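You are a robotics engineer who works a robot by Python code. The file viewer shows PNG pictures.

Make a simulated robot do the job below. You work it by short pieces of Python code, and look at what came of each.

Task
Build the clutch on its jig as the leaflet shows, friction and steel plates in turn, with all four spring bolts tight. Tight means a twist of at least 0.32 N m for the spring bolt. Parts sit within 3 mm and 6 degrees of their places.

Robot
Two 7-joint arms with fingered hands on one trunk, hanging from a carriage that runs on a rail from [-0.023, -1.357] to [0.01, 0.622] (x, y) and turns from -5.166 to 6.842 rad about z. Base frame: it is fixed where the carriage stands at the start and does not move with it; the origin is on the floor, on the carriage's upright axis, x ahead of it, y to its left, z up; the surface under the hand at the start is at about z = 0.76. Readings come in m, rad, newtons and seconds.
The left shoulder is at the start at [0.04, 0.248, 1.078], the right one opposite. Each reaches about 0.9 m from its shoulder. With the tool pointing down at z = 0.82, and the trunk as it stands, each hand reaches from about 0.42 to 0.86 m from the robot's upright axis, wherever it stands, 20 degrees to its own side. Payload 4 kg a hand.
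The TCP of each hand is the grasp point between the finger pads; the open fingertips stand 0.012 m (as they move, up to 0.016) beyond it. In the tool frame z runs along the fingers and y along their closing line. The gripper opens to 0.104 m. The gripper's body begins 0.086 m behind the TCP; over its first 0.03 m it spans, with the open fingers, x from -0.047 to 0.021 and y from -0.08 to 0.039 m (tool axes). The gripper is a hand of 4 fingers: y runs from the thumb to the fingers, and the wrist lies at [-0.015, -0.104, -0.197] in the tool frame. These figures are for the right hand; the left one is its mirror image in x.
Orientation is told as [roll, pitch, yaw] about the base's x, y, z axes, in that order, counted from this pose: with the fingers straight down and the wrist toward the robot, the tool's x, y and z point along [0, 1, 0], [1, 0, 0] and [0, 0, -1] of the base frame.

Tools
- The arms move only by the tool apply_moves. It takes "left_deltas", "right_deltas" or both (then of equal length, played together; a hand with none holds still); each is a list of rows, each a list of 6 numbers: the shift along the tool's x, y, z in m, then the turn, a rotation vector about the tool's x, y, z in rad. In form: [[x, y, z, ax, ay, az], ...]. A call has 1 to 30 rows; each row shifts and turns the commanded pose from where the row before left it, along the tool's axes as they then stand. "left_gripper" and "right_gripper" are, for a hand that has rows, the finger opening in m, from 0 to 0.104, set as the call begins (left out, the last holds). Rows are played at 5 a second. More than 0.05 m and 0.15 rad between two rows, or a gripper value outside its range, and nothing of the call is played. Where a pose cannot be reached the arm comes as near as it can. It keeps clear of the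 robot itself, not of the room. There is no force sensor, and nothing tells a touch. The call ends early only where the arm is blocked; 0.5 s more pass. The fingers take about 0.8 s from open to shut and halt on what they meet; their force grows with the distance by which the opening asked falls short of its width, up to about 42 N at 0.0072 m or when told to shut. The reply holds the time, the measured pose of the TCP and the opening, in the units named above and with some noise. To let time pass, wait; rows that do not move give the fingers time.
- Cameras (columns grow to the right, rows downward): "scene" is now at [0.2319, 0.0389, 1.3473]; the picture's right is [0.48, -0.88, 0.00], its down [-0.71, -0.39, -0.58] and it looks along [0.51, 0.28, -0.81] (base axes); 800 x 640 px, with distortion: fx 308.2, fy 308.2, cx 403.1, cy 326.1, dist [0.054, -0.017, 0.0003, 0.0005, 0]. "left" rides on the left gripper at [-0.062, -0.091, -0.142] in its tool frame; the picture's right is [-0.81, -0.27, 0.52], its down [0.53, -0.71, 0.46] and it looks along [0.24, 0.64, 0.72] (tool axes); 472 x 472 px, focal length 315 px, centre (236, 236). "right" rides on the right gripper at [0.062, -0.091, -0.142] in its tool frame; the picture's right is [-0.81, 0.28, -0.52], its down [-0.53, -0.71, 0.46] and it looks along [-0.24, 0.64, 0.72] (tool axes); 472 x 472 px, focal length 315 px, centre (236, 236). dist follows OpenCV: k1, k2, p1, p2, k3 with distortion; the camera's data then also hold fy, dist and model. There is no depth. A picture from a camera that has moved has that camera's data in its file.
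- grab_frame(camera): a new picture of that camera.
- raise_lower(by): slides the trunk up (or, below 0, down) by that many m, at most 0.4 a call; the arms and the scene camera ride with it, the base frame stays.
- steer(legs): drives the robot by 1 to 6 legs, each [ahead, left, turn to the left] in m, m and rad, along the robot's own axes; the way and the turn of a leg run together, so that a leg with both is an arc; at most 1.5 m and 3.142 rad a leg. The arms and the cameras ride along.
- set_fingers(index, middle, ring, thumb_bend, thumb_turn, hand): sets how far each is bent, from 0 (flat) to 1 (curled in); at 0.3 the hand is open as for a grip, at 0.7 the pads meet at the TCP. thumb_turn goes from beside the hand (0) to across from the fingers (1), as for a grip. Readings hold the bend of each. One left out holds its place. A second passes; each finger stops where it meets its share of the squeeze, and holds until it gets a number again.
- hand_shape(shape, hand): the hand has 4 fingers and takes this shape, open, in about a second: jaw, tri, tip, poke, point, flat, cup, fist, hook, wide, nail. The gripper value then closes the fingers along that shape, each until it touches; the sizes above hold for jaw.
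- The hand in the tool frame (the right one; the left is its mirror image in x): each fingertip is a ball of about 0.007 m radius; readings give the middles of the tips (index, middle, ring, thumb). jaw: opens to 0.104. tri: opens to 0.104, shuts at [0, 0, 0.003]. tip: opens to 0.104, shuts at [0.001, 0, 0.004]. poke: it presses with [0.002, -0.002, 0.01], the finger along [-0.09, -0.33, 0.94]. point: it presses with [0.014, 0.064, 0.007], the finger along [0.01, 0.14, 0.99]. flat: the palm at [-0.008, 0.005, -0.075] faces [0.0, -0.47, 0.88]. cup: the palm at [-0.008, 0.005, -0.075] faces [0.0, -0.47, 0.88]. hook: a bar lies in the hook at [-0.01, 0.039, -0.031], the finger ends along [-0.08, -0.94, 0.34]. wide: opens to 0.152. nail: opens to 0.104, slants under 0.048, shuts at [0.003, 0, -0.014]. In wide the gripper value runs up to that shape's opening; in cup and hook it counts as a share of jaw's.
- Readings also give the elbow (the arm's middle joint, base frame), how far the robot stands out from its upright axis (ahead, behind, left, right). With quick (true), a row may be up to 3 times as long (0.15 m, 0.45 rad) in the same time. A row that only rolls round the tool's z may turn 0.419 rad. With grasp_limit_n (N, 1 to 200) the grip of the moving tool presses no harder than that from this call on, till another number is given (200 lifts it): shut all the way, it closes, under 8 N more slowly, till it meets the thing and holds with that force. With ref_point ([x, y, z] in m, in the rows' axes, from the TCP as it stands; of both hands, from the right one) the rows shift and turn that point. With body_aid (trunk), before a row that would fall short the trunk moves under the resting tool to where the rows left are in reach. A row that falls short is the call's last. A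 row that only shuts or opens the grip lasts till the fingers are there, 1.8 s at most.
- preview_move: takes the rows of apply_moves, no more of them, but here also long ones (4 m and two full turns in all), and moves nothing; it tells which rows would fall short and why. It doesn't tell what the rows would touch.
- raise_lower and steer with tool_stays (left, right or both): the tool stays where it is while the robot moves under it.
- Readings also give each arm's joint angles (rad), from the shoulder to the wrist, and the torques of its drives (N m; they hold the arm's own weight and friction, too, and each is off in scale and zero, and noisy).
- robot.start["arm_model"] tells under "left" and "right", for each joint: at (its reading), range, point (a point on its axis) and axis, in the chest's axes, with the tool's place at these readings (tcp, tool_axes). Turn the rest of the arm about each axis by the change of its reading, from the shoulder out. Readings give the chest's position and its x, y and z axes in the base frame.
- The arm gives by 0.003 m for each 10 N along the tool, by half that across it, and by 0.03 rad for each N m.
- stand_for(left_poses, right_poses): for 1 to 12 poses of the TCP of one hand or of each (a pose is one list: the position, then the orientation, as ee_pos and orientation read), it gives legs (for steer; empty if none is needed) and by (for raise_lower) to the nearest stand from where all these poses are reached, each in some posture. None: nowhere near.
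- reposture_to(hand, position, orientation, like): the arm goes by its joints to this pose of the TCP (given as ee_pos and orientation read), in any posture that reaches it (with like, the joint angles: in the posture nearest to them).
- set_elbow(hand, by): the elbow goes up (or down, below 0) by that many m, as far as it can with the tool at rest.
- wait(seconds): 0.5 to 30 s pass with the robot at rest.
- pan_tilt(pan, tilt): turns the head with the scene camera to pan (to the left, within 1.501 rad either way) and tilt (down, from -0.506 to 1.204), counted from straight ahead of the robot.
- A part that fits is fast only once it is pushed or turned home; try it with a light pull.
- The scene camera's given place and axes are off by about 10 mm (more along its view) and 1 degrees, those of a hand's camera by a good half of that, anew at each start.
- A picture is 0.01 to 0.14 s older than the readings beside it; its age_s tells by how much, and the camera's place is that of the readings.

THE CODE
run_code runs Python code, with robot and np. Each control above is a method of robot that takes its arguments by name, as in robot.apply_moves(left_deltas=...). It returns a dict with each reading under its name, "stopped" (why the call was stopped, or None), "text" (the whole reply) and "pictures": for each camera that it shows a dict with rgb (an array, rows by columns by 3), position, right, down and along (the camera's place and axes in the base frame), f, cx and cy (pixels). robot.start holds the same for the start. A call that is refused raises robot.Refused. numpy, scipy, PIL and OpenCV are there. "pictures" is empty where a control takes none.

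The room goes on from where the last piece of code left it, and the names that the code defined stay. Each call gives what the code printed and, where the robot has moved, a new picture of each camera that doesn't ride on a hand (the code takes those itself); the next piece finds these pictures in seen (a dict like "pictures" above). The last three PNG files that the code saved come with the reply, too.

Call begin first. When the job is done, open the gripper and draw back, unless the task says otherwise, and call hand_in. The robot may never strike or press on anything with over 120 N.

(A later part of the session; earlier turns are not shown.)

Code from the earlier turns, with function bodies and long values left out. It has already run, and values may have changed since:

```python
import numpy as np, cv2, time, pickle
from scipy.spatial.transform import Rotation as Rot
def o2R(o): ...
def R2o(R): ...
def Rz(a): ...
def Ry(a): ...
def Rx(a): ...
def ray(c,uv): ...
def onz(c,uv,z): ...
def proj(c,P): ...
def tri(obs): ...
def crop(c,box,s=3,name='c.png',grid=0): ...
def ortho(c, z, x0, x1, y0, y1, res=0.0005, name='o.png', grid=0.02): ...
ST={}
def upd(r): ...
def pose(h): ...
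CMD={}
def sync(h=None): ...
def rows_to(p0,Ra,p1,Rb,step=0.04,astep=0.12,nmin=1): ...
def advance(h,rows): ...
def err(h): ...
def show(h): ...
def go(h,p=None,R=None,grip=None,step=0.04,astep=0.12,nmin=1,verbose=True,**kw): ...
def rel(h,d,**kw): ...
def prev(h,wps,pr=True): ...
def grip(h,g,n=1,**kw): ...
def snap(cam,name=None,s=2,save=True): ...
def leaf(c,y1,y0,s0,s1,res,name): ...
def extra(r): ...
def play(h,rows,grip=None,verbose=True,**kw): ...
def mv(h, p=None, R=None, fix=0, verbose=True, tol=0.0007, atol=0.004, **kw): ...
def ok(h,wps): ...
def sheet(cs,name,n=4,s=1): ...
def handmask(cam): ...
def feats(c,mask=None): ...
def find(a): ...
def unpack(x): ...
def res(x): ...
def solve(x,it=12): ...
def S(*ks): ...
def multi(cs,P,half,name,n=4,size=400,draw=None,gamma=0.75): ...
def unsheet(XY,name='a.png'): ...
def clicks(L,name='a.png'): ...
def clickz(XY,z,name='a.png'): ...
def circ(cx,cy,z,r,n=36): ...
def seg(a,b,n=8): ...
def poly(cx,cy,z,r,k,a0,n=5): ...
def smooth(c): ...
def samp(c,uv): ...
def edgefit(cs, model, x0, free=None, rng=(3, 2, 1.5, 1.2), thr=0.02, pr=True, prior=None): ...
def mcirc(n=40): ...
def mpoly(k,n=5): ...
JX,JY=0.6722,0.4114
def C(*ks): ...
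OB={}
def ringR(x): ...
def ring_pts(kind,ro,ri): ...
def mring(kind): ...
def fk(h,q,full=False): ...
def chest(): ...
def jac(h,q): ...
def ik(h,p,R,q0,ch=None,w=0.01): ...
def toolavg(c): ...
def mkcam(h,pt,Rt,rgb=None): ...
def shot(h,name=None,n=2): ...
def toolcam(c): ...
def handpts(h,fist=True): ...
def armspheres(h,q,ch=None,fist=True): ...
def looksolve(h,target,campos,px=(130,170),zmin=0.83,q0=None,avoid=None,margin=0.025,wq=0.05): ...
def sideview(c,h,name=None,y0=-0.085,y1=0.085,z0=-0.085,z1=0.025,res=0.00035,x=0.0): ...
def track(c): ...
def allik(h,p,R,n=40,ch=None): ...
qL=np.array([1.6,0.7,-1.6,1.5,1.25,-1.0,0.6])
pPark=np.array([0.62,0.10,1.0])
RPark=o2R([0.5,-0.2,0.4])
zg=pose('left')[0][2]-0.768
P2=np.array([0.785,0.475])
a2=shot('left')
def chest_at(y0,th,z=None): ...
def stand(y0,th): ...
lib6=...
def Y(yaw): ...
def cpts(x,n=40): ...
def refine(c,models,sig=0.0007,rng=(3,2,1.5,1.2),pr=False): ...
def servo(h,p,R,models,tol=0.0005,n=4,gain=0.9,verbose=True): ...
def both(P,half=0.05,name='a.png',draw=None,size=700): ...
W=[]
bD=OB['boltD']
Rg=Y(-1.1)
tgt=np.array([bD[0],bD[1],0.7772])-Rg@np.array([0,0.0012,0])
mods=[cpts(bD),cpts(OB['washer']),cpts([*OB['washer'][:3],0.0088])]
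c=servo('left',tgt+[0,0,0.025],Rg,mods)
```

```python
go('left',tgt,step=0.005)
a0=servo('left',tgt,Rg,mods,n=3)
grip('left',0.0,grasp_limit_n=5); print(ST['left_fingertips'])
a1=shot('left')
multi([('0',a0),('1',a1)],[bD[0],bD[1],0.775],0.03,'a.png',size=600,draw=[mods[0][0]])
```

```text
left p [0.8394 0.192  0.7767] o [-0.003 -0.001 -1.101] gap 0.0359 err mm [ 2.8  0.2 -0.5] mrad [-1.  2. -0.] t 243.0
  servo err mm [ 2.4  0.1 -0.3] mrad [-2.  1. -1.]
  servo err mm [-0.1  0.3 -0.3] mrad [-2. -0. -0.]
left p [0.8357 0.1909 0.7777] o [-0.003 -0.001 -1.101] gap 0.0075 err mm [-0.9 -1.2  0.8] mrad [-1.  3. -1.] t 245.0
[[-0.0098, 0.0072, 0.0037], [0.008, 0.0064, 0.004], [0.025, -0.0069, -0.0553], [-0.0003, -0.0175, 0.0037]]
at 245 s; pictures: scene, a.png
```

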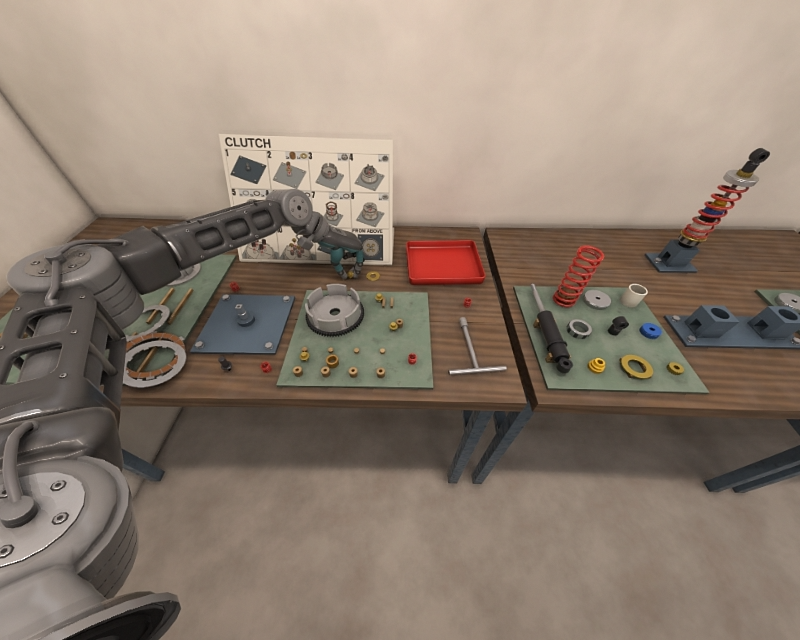

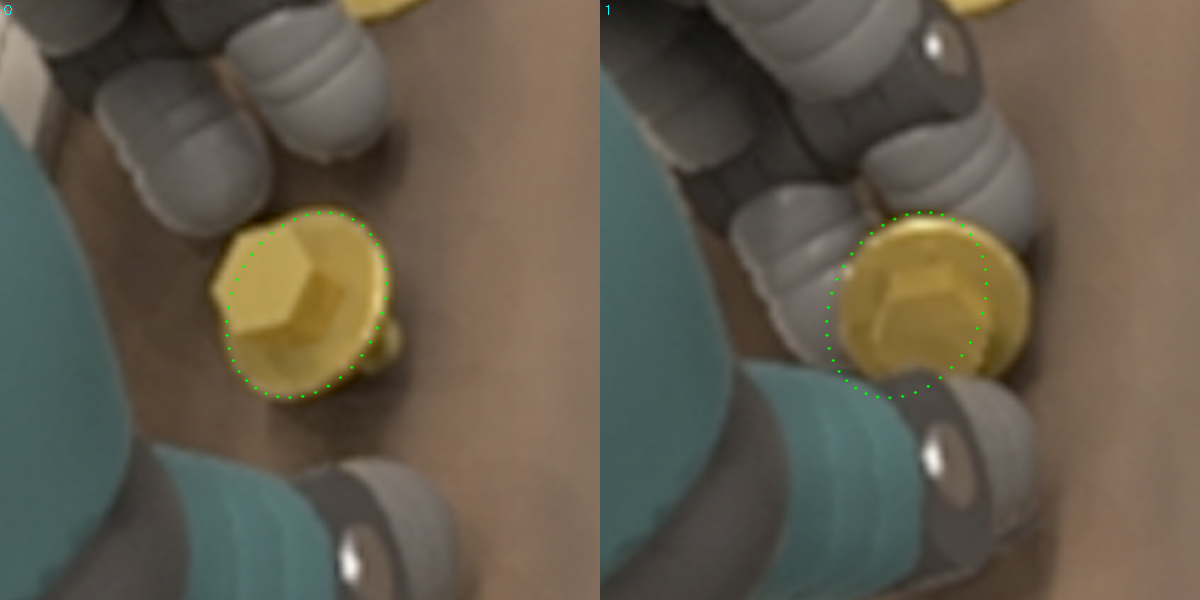

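```python
rel('left',[-0.002,0,0.012],step=0.004); a2=shot('left'); print(ST['left_fingertips'])
rel('left',[-0.02,0,0.04],step=0.008); a3=shot('left'); print(ST['left_fingertips'])
multi([('1',toolcam(a1)),('2',toolcam(a2)),('3',toolcam(a3))],[0,0,0.004],0.025,'a.png',size=600)
```

```text
left p [0.8348 0.1909 0.7896] o [-0.003 -0.001 -1.101] gap 0.0048 err mm [ 0.2 -1.2  0.7] mrad [-1.  3. -1.] t 246.3
[[-0.0098, 0.0072, 0.0037], [0.0094, 0.0046, 0.003], [0.0256, -0.0053, -0.0635], [0.0013, -0.0122, 0.0029]]
left p [0.8144 0.1892 0.8297] o [-0.001 -0.001 -1.101] gap 0.0048 err mm [-0.2 -2.9  0.8] mrad [ 0.  1. -1.] t 248.0
[[-0.0098, 0.0072, 0.0037], [0.0094, 0.0046, 0.003], [0.0256, -0.0053, -0.0635], [0.0013, -0.0122, 0.0029]]
at 248 s; pictures: scene, a.png
```

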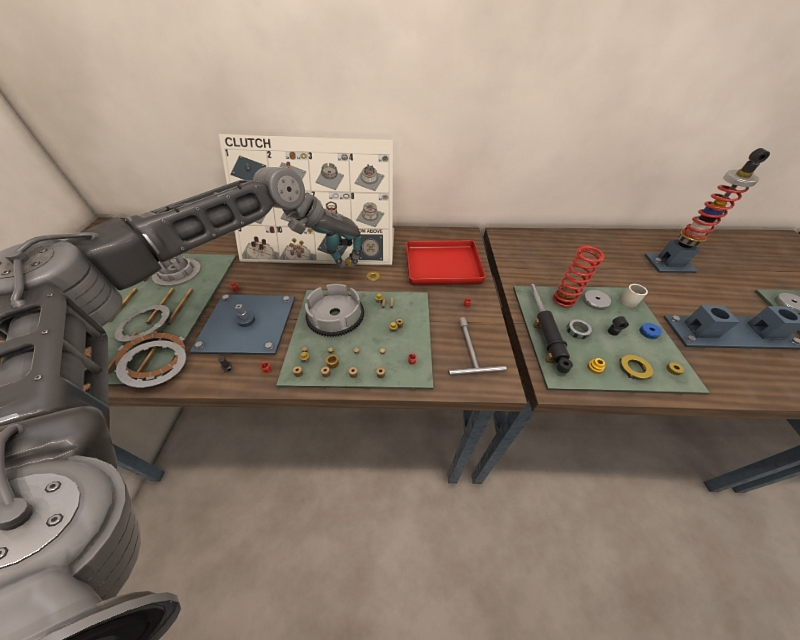

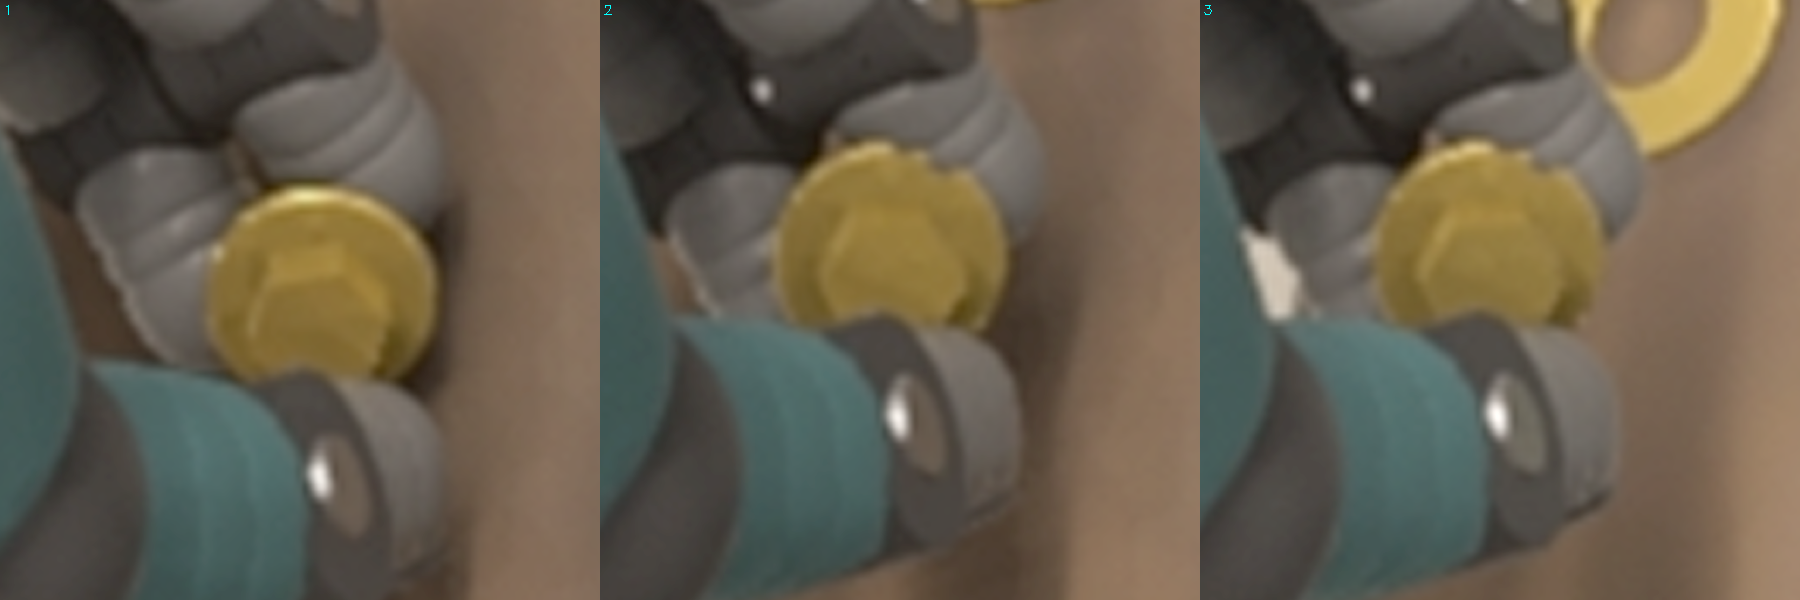

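```python
mv('left',[0.70,0.10,0.92],Y(-1.1))
stand(0.2,-0.1)
upd(robot.pan_tilt(pan=0.2,tilt=0.9))
mv('left',[0.60,0.36,0.93],Y(-0.3))
p,R,q=looksolve('right',[0.60,0.36,0.925],[0.56,0.19,0.97],px=(120,250),zmin=0.84,wq=0.03)
if ok('right',[([0.62,0.1,0.97],R),(p,R)]):
    mv('right',[0.62,0.1,0.97],R); mv('right',p,R)
a,b=both(pose('left')[0]+[0,0,-0.005],0.025)
```

```text
left p [0.697  0.1036 0.9223] o [ 0.    -0.001 -1.101] gap 0.0034 err mm [-3.   3.6  2.3] mrad [-1. -0. -1.] t 249.5
[] None [0.004, 0.2005, 1.0215] [0.0008, 0.1983, -0.112] [0.5548, 0.6314, 0.9226] [0.557, -0.0168, 1.0283]
left p [0.6003 0.3591 0.9289] o [-0.004 -0.001 -0.299] gap 0.0 err mm [ 0.3 -0.9 -1.1] mrad [-4.  0.  1.] t 255.4
look p [0.6233 0.3089 0.8651] o [ 1.1396 -0.0894  0.2736] cam [0.5545 0.1794 0.9764] px [102. 247.] q [ 1.18  0.26 -1.25  1.27  1.84 -0.47  0.51] cost 0.074
right p [0.6211 0.1008 0.9719] o [ 1.143 -0.087  0.271] gap 0.0001 err mm [1.1 0.8 1.9] mrad [ 3.  3. -2.] t 257.2
right p [0.6189 0.3044 0.8613] o [ 1.137 -0.094  0.278] gap 0.0001 err mm [-4.4 -4.5 -3.8] mrad [-1. -5.  4.] t 258.9
at 259 s; pictures: scene, a.png
```

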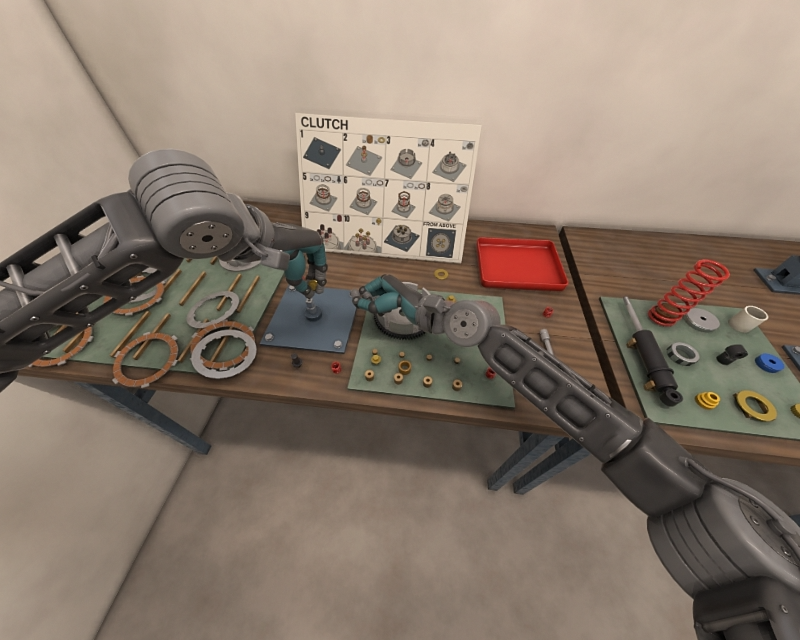

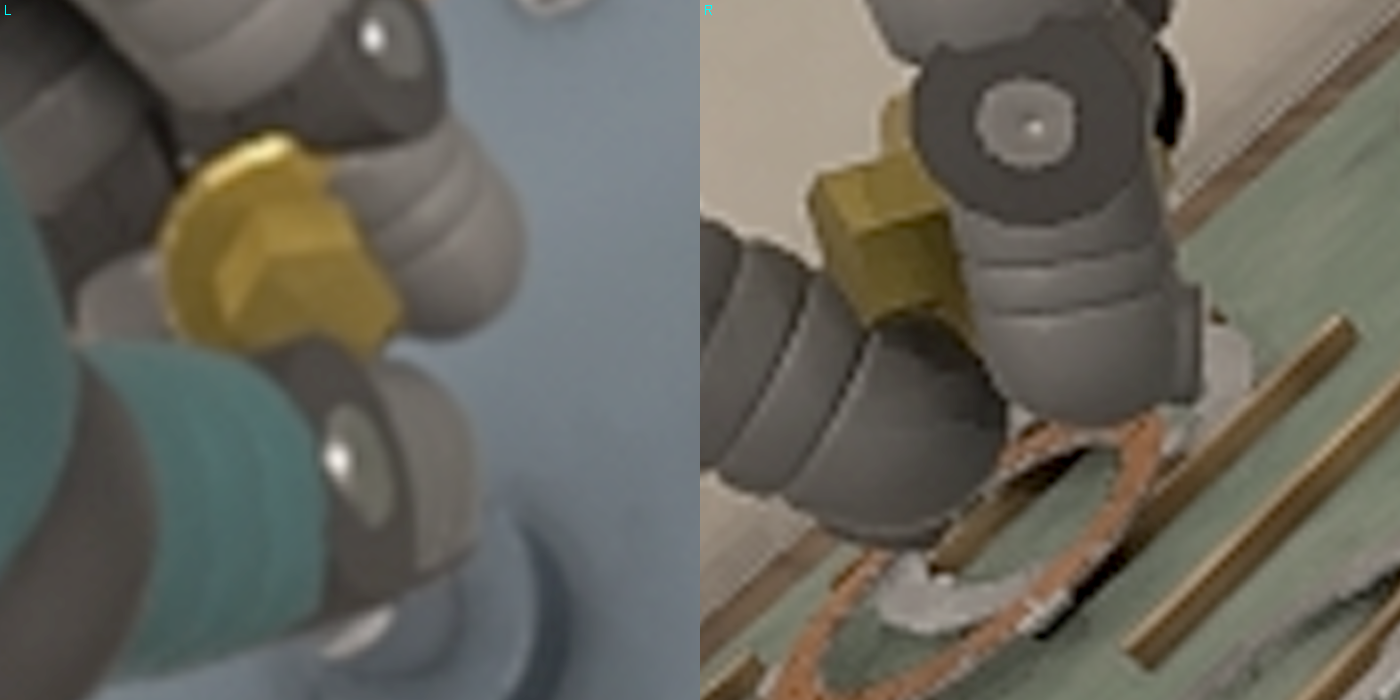

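```python
mv('right',[0.60,0.05,0.98]); mv('right',[0.55,-0.18,1.02],RPark)
D=np.array([0.622,0.127])
if ok('left',[([*D,0.88],Y(-0.1)),([*D,0.782],Y(-0.1))]):
    mv('left',[*D,0.88],Y(-0.1),step=0.025); mv('left',[*D,0.80],step=0.015); mv('left',[*D,0.7825],step=0.005)
    a0=shot('left')
    grip('left',0.012); a1=shot('left'); grip('left',0.032); upd(robot.wait(seconds=1.0)); a2=shot('left')
    rel('left',[0,0,0.06],step=0.01); upd(robot.wait(seconds=1.0)); a3=shot('left')
    multi([('0',a0),('1',a1),('2',a2),('3',a3)],[*D,0.775],0.045,'a.png',size=450)
```

```text
right p [0.6024 0.0536 0.9807] o [ 1.136 -0.086  0.273] gap 0.0001 err mm [2.4 3.6 0.7] mrad [-4.  2. -1.] t 261.0
right p [ 0.5502 -0.181   1.0188] o [ 0.503 -0.198  0.399] gap 0.0001 err mm [ 0.2 -1.  -1.2] mrad [ 2.  3. -0.] t 262.9
left p [0.6224 0.126  0.8772] o [ 0.007  0.001 -0.104] gap 0.0 err mm [ 0.4 -1.  -2.8] mrad [ 7.  0. -4.] t 265.9
left p [0.6223 0.1283 0.8047] o [-0.001  0.001 -0.094] gap 0.0 err mm [0.3 1.3 4.7] mrad [-1.  1.  6.] t 267.5
left p [0.6227 0.1261 0.7799] o [-0.005  0.    -0.102] gap 0.0 err mm [ 0.7 -0.9 -2.6] mrad [-5.  1. -2.] t 269.0
left p [0.6225 0.1261 0.7797] o [-0.005  0.    -0.102] gap 0.0144 err mm [ 0.5 -0.9 -2.8] mrad [-5.  1. -2.] t 270.3
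left p [0.6225 0.126  0.78  ] o [-0.005  0.    -0.102] gap 0.0309 err mm [ 0.5 -1.  -2.5] mrad [-5.  1. -2.] t 271.8
left p [0.6214 0.1253 0.8416] o [-0.005  0.    -0.102] gap 0.031 err mm [-0.6 -1.7 -0.9] mrad [-5.  1. -2.] t 274.9
at 276 s; pictures: scene, a.png
```

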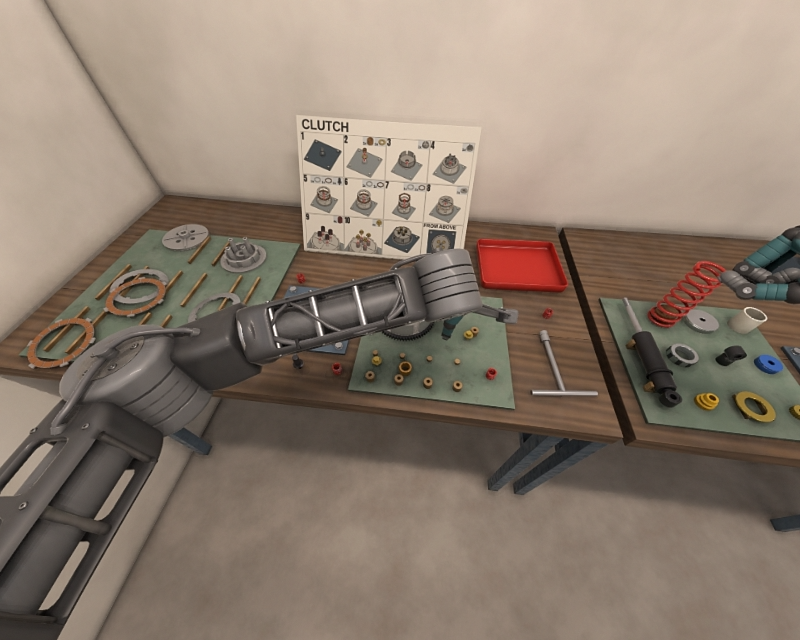

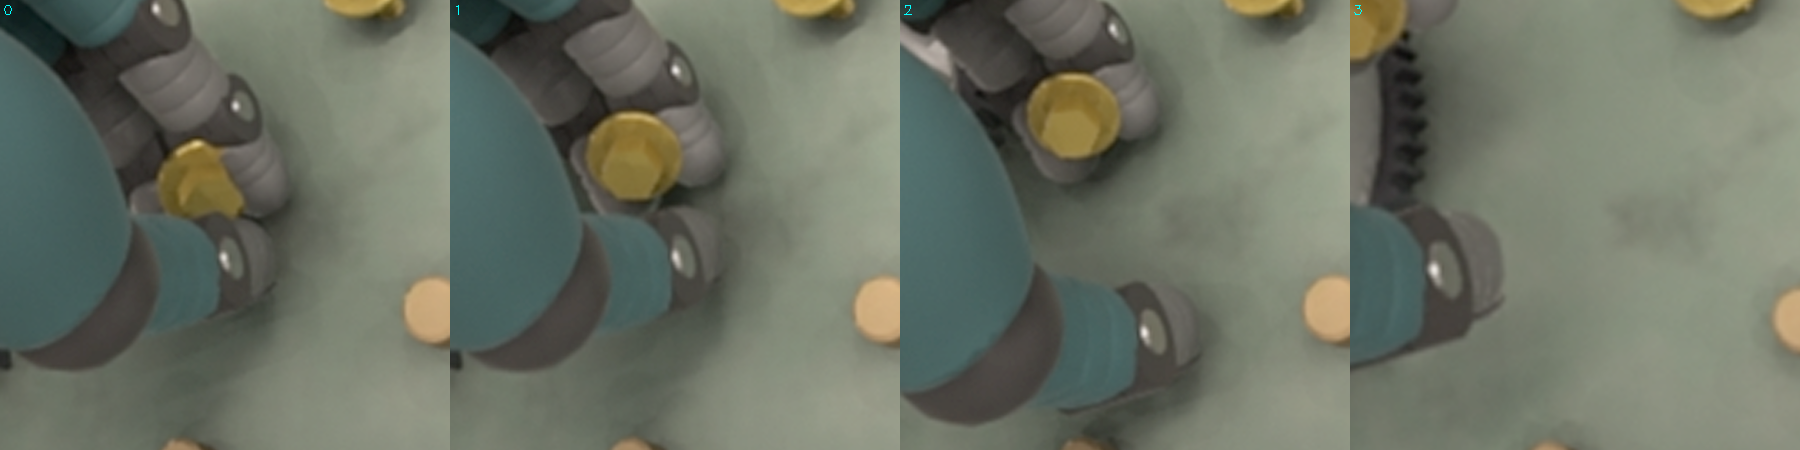

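```python
mv('left',[0.606,0.130,0.80],step=0.012); mv('left',[0.606,0.130,0.7825],step=0.005)
print(ST['left_bend']); a0=shot('left')
r=upd(robot.set_fingers(middle=ST['left_bend'][1]-0.06,hand='left')); print(ST['left_bend'],ST['left_fingertips']); a1=shot('left')
r=upd(robot.set_fingers(middle=ST['left_bend'][1]-0.05,hand='left')); print(ST['left_bend'],ST['left_fingertips']); a2=shot('left')
multi([('0',a0),('1',a1),('2',a2)],[0.62,0.13,0.775],0.045,'a.png',size=500)
```

```text
left p [0.6086 0.132  0.798 ] o [-0.003  0.    -0.102] gap 0.0308 err mm [ 2.6  2.  -2. ] mrad [-3.  0. -2.] t 277.4
left p [0.604  0.1276 0.7832] o [ 0.006  0.    -0.095] gap 0.0308 err mm [-2.  -2.4  0.7] mrad [ 6. -1.  5.] t 278.7
[0.58, 0.58, 0.95, 0.58, 1.0]
[0.58, 0.55, 0.95, 0.58, 1.0] [[-0.0076, 0.023, 0.004], [0.008, 0.0262, 0.004], [0.0249, -0.0074, -0.055], [-0.0011, -0.0244, 0.0036]]
[0.58, 0.5, 0.95, 0.58, 1.0] [[-0.0076, 0.023, 0.004], [0.0088, 0.0332, 0.0036], [0.0249, -0.0074, -0.055], [-0.0011, -0.0244, 0.0036]]
at 281 s; pictures: scene, a.png
```

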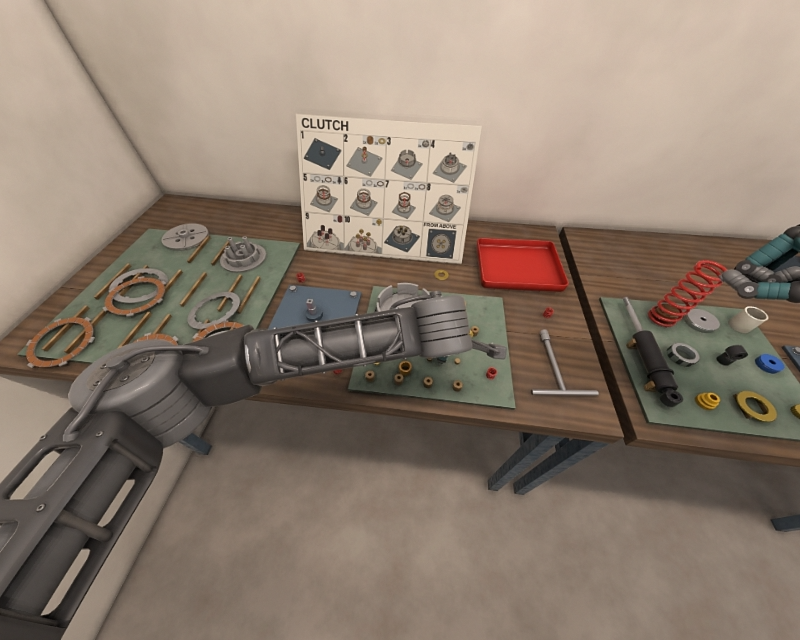

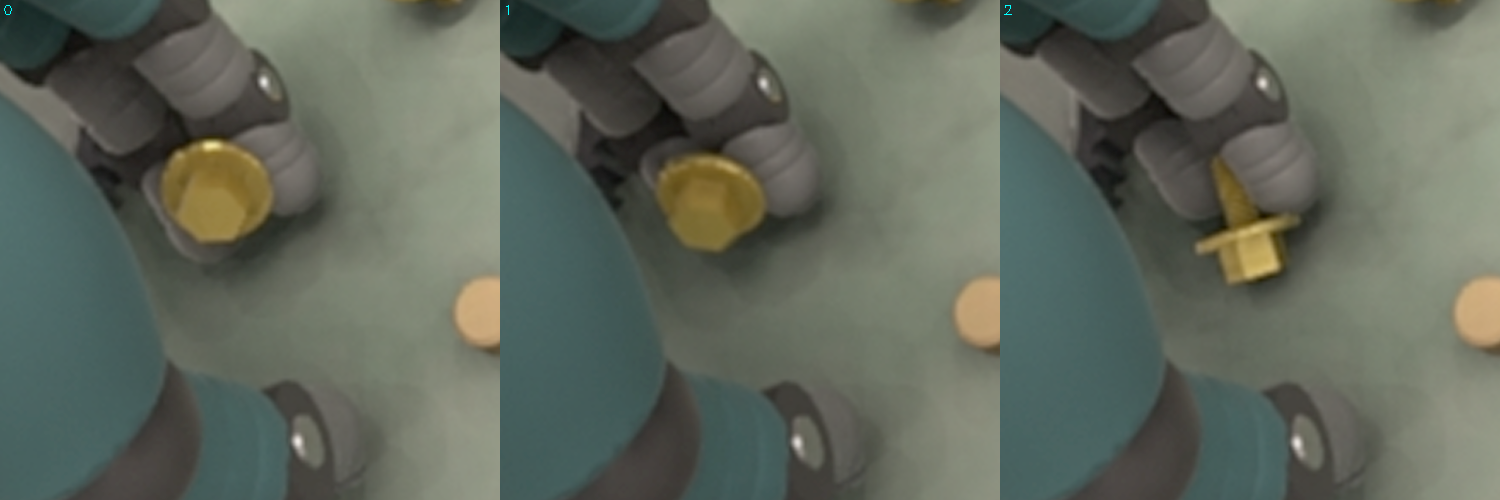

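```python
r=upd(robot.set_fingers(index=0.47,middle=0.45,hand='left')); print(ST['left_bend'],ST['left_fingertips']); a1=shot('left')
rel('left',[0.003,0,0.05],step=0.008); upd(robot.wait(seconds=1.5)); a2=shot('left')
mv('left',[0.58,0.17,0.87],Y(-0.6)); a3=shot('left')
multi([('1',a1),('2',a2),('3',a3)],[0.62,0.13,0.775],0.045,'a.png',size=500)
```

```text
[0.49, 0.45, 0.95, 0.58, 1.0] [[-0.0062, 0.0347, 0.0045], [0.0111, 0.0386, 0.0042], [0.0249, -0.0074, -0.055], [-0.0011, -0.0244, 0.0036]]
left p [0.6069 0.126  0.832 ] o [ 0.006  0.    -0.095] gap 0.046 err mm [-2.1 -4.  -0.5] mrad [ 6. -1.  5.] t 284.2
left p [0.581  0.1711 0.8706] o [ 0.001 -0.004 -0.606] gap 0.046 err mm [1.  1.1 0.6] mrad [-1. -4. -6.] t 287.1
at 287 s; pictures: scene, a.png
```

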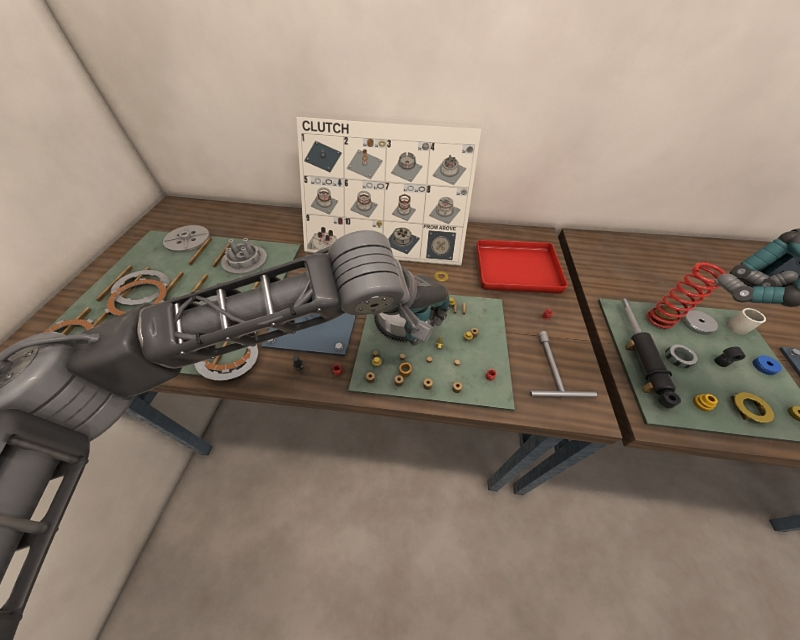

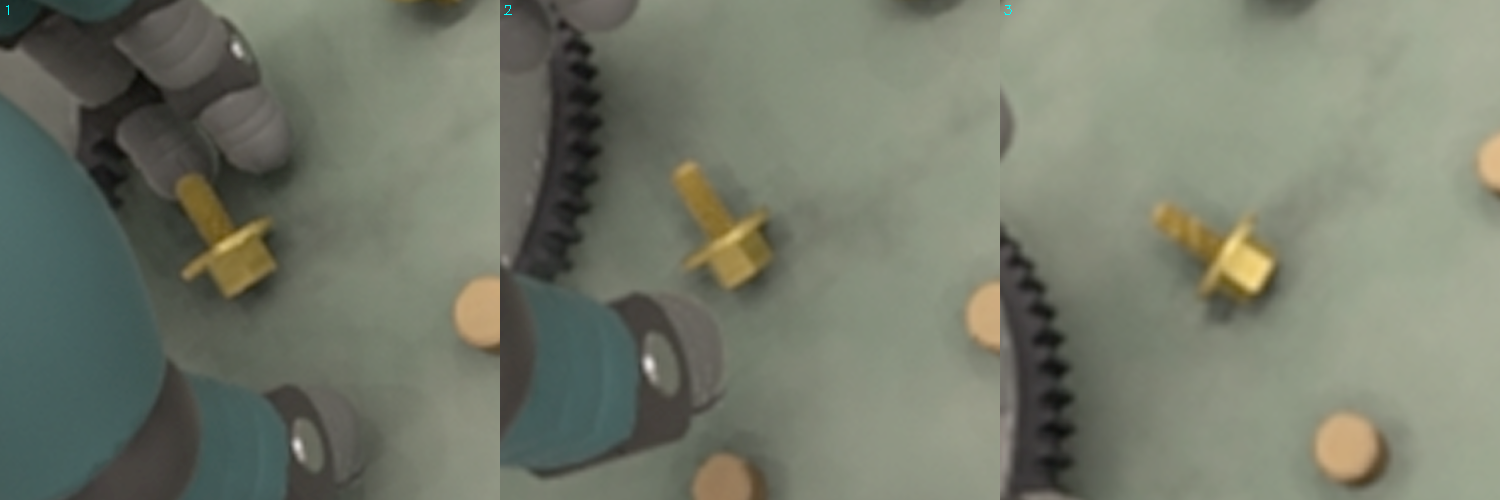

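```python
mv('left',[0.62,0.55,0.95],Y(-0.3))
upd(robot.hand_shape(shape='nail',hand='left')); grip('left',0.046,grasp_limit_n=200); upd(robot.wait(seconds=0.5)); print(ST['left_fingertips'])
mv('right',[0.58,0.0,1.03])
stand(0.2,-0.9); upd(robot.pan_tilt(pan=0.9,tilt=0.85))
w=OB['washer']; Rg=Y(-1.4); tips=np.array(ST['left_fingertips']); mid=(tips[0]+tips[3])/2; mid[2]=0; print(mid)
tgt=np.array([w[0],w[1],0.7545])-Rg@mid
print(ok('left',[([0.78,0.13,0.88],Rg),(tgt+[0,0,0.04],Rg),(tgt,Rg)]))
mv('left',[0.78,0.13,0.88],Rg); mv('left',tgt+[0,0,0.06],Rg); mv('left',tgt+[0,0,0.018],Rg,step=0.01)
mods=[cpts(OB['washer']),cpts([*OB['washer'][:3],0.0088])]
c=servo('left',tgt+[0,0,0.012],Rg,mods)
print(ST['left_fingertips'],ST['left_joint torques'])
multi([('L',c)],[w[0],w[1],0.77],0.07,'b.png',size=700,draw=[m[0] for m in mods])
```

```text
left p [0.6199 0.5514 0.947 ] o [-0.003 -0.002 -0.299] gap 0.046 err mm [-0.1  1.4 -3. ] mrad [-3. -1.  1.] t 289.5
left p [0.6191 0.5506 0.9476] o [-0.001 -0.002 -0.299] gap 0.0456 err mm [-0.9  0.6 -2.4] mrad [-2. -2.  1.] t 292.2
[[-0.0017, 0.03, -0.014], [0.0092, -0.0043, -0.0469], [0.0249, -0.0074, -0.055], [-0.0014, -0.0309, -0.0137]]
right p [0.5798 0.003  1.032 ] o [ 0.504 -0.201  0.398] gap 0.0001 err mm [-0.2  3.   2. ] mrad [ 4.  1. -1.] t 294.3
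[] None [0.0033, 0.1993, 1.0193] [0.0015, 0.2011, -0.886] [0.6886, 0.015, 0.9476] [0.2739, -0.3449, 1.0321]
[-0.0015 -0.0005  0.    ]
True
left p [0.7811 0.1306 0.8801] o [-0.002  0.002 -1.405] gap 0.0456 err mm [1.1 0.6 0.1] mrad [ 2.  2. -5.] t 299.5
left p [0.847  0.1344 0.8149] o [-0.001  0.002 -1.395] gap 0.0456 err mm [0.2 1.2 0.4] mrad [2. 1. 5.] t 301.4
left p [0.8459 0.1318 0.7737] o [-0.001  0.002 -1.395] gap 0.0456 err mm [-0.9 -1.4  1.2] mrad [2. 1. 5.] t 302.8
  servo err mm [-0.5 -1.   6.9] mrad [2. 1. 4.]
  servo err mm [-0.3 -0.4  0.6] mrad [2. 0. 4.]
  servo err mm [ 1.3 -0.   0.1] mrad [2. 0. 4.]
  servo err mm [-0.6 -0.   0.4] mrad [2. 0. 5.]
  servo err mm [ 0.6 -0.2 -1. ] mrad [3. 0. 5.]
[[-0.0017, 0.03, -0.014], [0.0092, -0.0043, -0.0469], [0.0249, -0.0074, -0.055], [-0.0014, -0.0309, -0.0137]] [13.78, 7.73, 7.96, 1.62, 0.49, 0.45, 0.15]
at 306 s; pictures: scene, b.png
```

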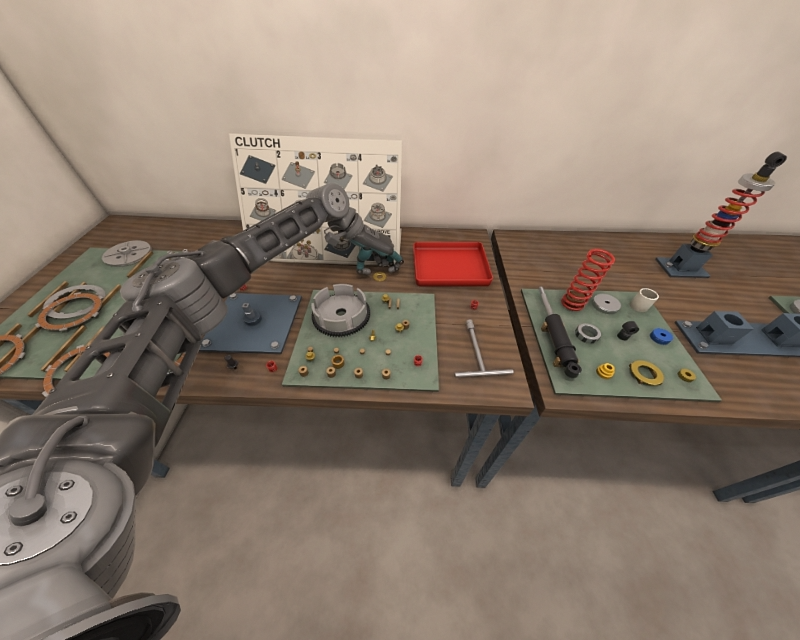

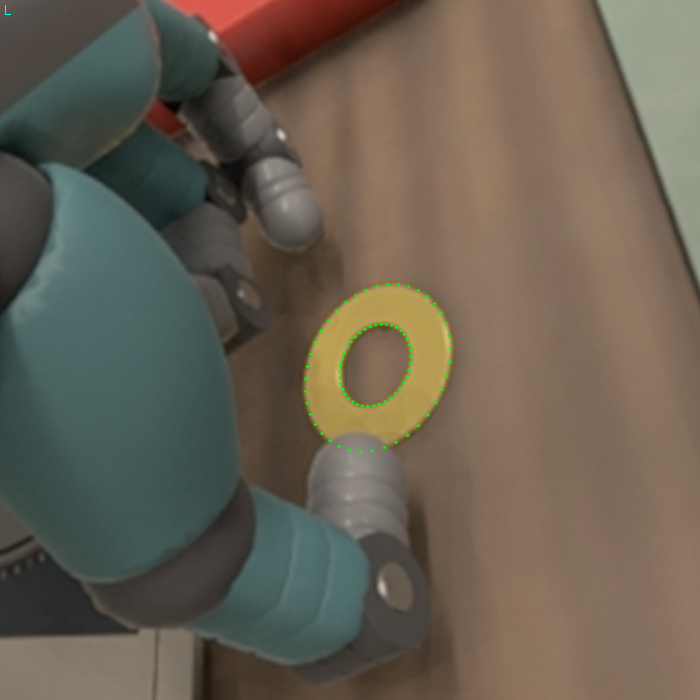

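```python
lib7=r'''
TSIG=np.array([0.35,0.35,0.25,0.25,0.06,0.06,0.05])
def tau(h): return np.array(ST[h+'_joint torques'])
def tauavg(h,n=3):
    t=[tau(h)]
    for i in range(n-1):
        play(h,[[0.]*6],verbose=False); t.append(tau(h))
    return np.mean(t,0)
def force(h,t,t0):
    J=jac(h,ST[h+'_joint angles'])[:3].T
    return -np.linalg.lstsq(J/TSIG[:,None],(t-t0)/TSIG,rcond=None)[0]   # force on the hand
def descend(h,zend,step=0.001,fmax=4.0,dirn=(0,0,-1),verbose=True,t0=None,base=2):
    hist=[];dirn=np.array(dirn,float);k=0
    while CMD[h][0][2]>zend+1e-5:
        s=min(step,(CMD[h][0][2]-zend)/-dirn[2]); rel(h,dirn*s,verbose=False); k+=1
        t=tau(h)
        if t0 is None or (k<=base and base>0):
            hist.append(t); t0=np.mean(hist,0)
        F=force(h,t,t0); tp=np.array(ST[h+'_fingertips'])
        if verbose: print('cmd z %.4f'%CMD[h][0][2],'p',pose(h)[0],'F',np.round(F,1),'tipz',tp[[0,1,3],2])
        if -F@dirn>fmax: return True,t0
    return False,t0
'''
open('lib7.py','w').write(lib7); exec(lib7)
hit,t0=descend('left',0.7530,step=0.0015,fmax=4)
c=refine(shot('left'),mods); print(c['tool'][0]-tgt)
multi([('L',c)],[w[0],w[1],0.765],0.05,'b.png',size=600,draw=[m[0] for m in mods])
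```

```text
cmd z 0.7640 p [0.8453 0.1339 0.7649] F [-0. -0. -0.] tipz [-0.014  -0.0469 -0.0137]
cmd z 0.7625 p [0.847  0.1328 0.7638] F [-0.1 -0.1 -0.1] tipz [-0.014  -0.0469 -0.0137]
cmd z 0.7610 p [0.8465 0.1312 0.7625] F [-0.3 -0.7 -0. ] tipz [-0.014  -0.0469 -0.0137]
cmd z 0.7595 p [0.8455 0.1339 0.7601] F [-0.   0.1 -0. ] tipz [-0.014  -0.0469 -0.0137]
cmd z 0.7580 p [0.8458 0.1319 0.7596] F [-0.1 -0.  -0.1] tipz [-0.014  -0.0469 -0.0137]
cmd z 0.7565 p [0.8464 0.1332 0.7574] F [ 0.1 -0.2 -0.1] tipz [-0.014  -0.0469 -0.0137]
cmd z 0.7550 p [0.8467 0.1329 0.7548] F [ 0.  -0.2 -0. ] tipz [-0.014  -0.0469 -0.0137]
cmd z 0.7535 p [0.848  0.1331 0.7549] F [ 0.5 -1.  -0.6] tipz [-0.014  -0.0469 -0.0137]
cmd z 0.7530 p [0.8469 0.1325 0.7532] F [ 0.3 -1.3 -0.5] tipz [-0.014  -0.0469 -0.0143]
[ 0.0009  0.0002 -0.0015]
at 310 s; pictures: scene, b.png
```

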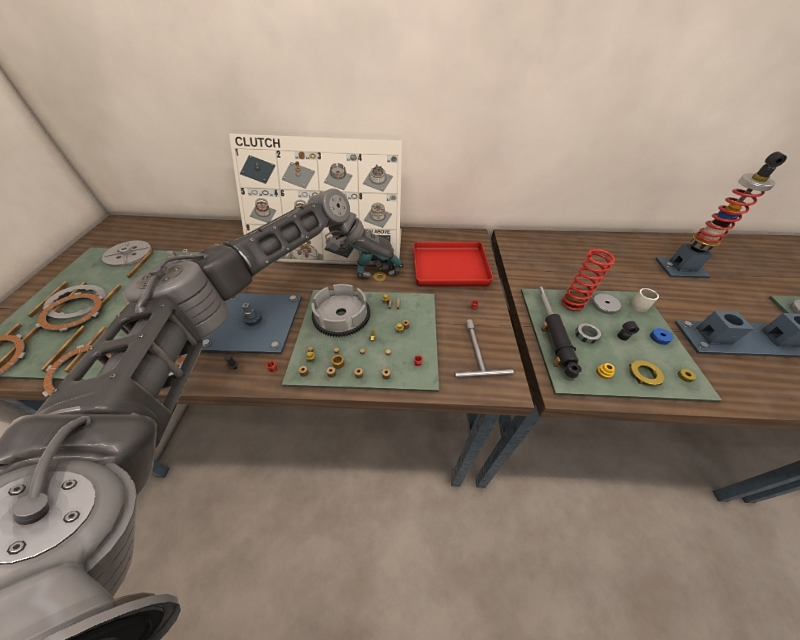

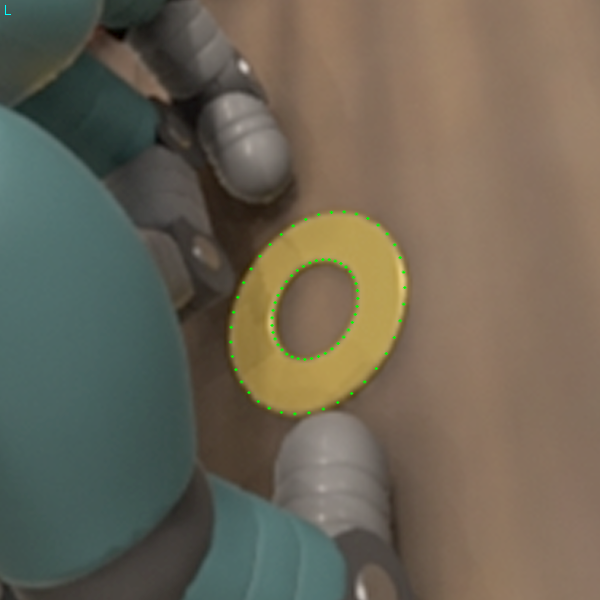

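```python
hit,_=descend('left',0.7510,step=0.001,fmax=3,t0=t0,base=0)
c=refine(shot('left'),mods); print(c['tool'][0]-tgt, ST['left_fingertips'])
```

```text
cmd z 0.7520 p [0.846  0.1334 0.7536] F [ 0.6 -0.6  1.1] tipz [-0.014  -0.0469 -0.0143]
cmd z 0.7510 p [0.8463 0.1331 0.7535] F [-0.4 -0.9  3.8] tipz [-0.014  -0.0469 -0.0143]
[-0.0001  0.0001 -0.0012] [[-0.0017, 0.03, -0.014], [0.0092, -0.0043, -0.0469], [0.0249, -0.0074, -0.055], [-0.0009, -0.0304, -0.0143]]
at 311 s; pictures: scene
```

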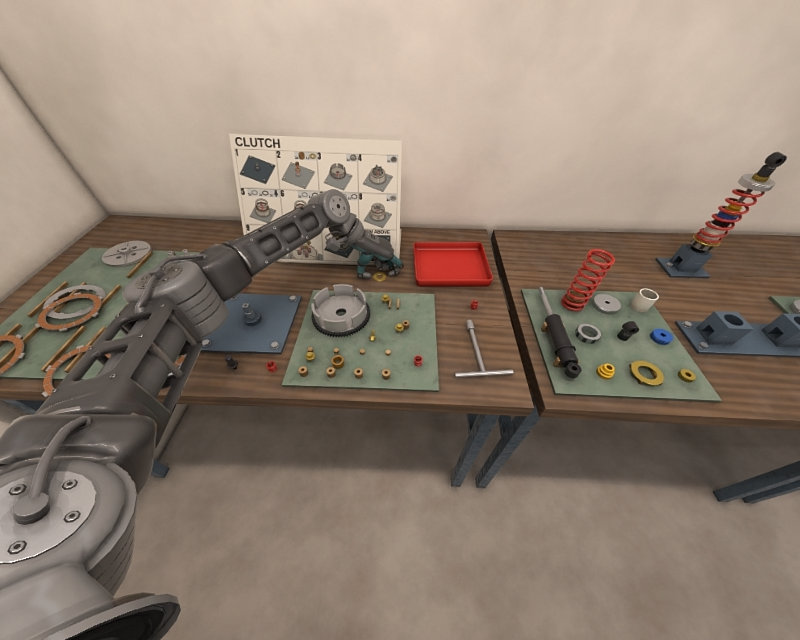

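```python
grip('left',0.0,grasp_limit_n=5); print(ST['left_fingertips'],force('left',tau('left'),t0)); a1=shot('left')
rel('left',[0,0,0.016],step=0.008); a2=shot('left'); print(ST['left_fingertips'])
multi([('1',toolcam(a1)),('2',toolcam(a2))],[0,0,-0.006],0.04,'a.png',size=600)
```

```text
left p [0.8466 0.132  0.7529] o [-0.001  0.    -1.395] gap 0.0366 err mm [-0.8 -1.   1.9] mrad [-3.  1.  0.] t 312.1
[[-0.0022, 0.0234, -0.0137], [0.0092, -0.0043, -0.0469], [0.0249, -0.0074, -0.055], [-0.0016, -0.0249, -0.0157]] [ 0.321  -1.4397  2.5046]
left p [0.8471 0.1344 0.7675] o [-0.001  0.002 -1.395] gap 0.0295 err mm [-0.3  1.4  0.5] mrad [-1.  1.  0.] t 313.0
[[-0.0017, 0.0214, -0.0127], [0.008, -0.0043, -0.0524], [0.0251, -0.0071, -0.0584], [-0.0006, -0.0234, -0.0153]]
at 313 s; pictures: scene, a.png
```

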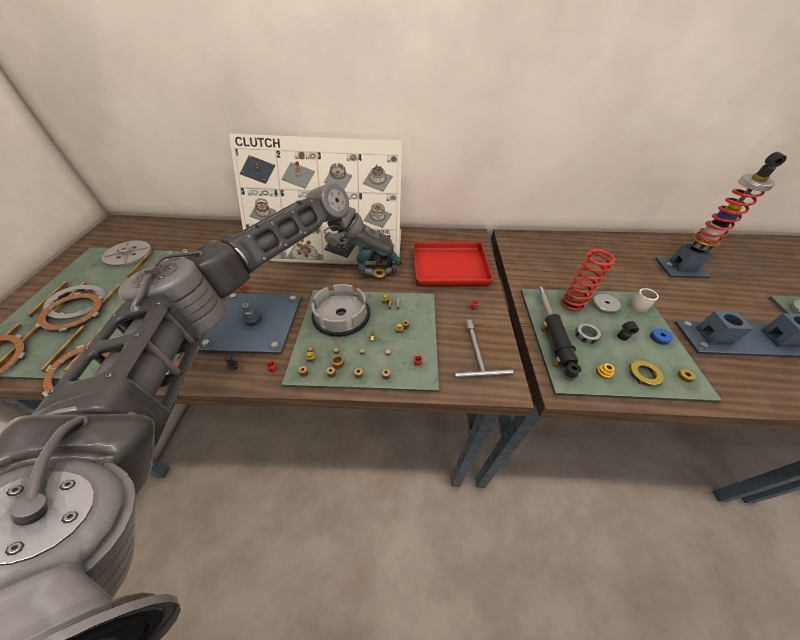

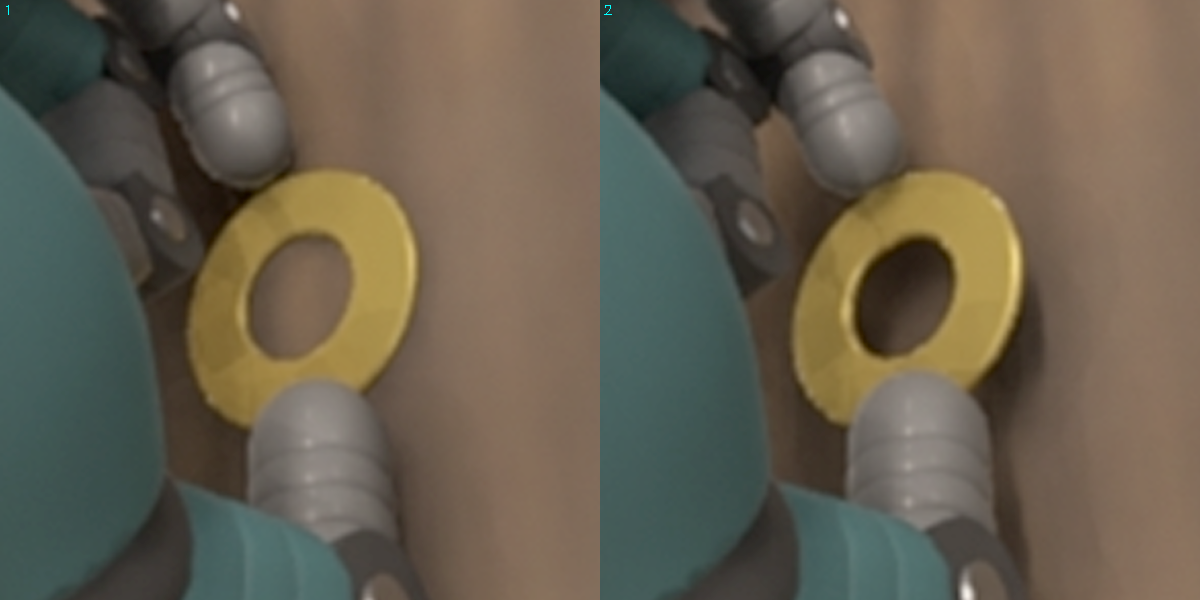

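```python
rel('left',[-0.01,0,0.04],step=0.01); mv('left',[0.72,0.12,0.90],step=0.02,astep=0.06)
stand(0.25,0.0); upd(robot.pan_tilt(pan=0.2,tilt=0.9))
Rg=Y(-0.4)
mv('left',[JX,JY,0.88],Rg,step=0.025,astep=0.08); mv('left',[JX,JY,0.83],Rg,step=0.012)
def observer(cam=(0.63,0.19,0.96),target=(JX,JY,0.80),px=(110,290),zmin=0.845,via=True):
    p,R,q=looksolve('right',target,cam,px=px,zmin=zmin,q0=[1.19,0.06,-0.83,0.65,1.8,-0.89,-0.4],wq=0.02)
    if via and np.linalg.norm(pose('right')[0]-p)>0.12: mv('right',[0.64,0.12,0.97],R,verbose=False)
    if ok('right',[(p,R)]): mv('right',p,R)
observer(cam=(0.63,0.20,0.93),target=(JX,JY,0.81),px=(120,300),zmin=0.835)
SQ=np.array([JX,JY,0.8154,0.0085,0.7643])
JM=[mpoly(4,6)(SQ,None),cpts([JX,JY,0.8155,0.0028],16),cpts([JX,JY,0.778,0.0177],48)]
a,b=both([JX,JY,0.81],0.05,draw=[m[0] for m in JM])
```

```text
left p [0.8336 0.134  0.8059] o [ 0.001  0.002 -1.395] gap 0.0288 err mm [-3.8  1.  -1.1] mrad [-1. -1.  0.] t 314.7
left p [0.7198 0.122  0.8992] o [ 0.001  0.002 -1.395] gap 0.0288 err mm [-0.2  2.  -0.8] mrad [-1. -1.  0.] t 316.8
[] None [0.0044, 0.2502, 1.0186] [0.0052, 0.2493, 0.007] [0.5104, 0.7634, 0.9003] [0.5994, 0.1239, 1.0329]
left p [0.671  0.4119 0.8809] o [ 0.005 -0.002 -0.396] gap 0.0292 err mm [-1.2  0.5  0.9] mrad [ 4. -4.  4.] t 325.7
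left p [0.6758 0.411  0.829 ] o [-0.004 -0.001 -0.403] gap 0.0292 err mm [ 3.6 -0.4 -1. ] mrad [-4.  1. -3.] t 327.1
look p [0.7204 0.3313 0.8381] o [ 0.706  -0.4939  0.676 ] cam [0.63 0.2  0.93] px [120. 300.] q [ 1.17  0.1  -0.83  0.7   1.95 -0.88 -0.61] cost 0.0
right p [0.7187 0.3318 0.8381] o [ 0.705 -0.487  0.674] gap 0.0001 err mm [-1.7  0.5  0. ] mrad [-5.  5. -2.] t 330.1
at 330 s; pictures: scene, a.png
```

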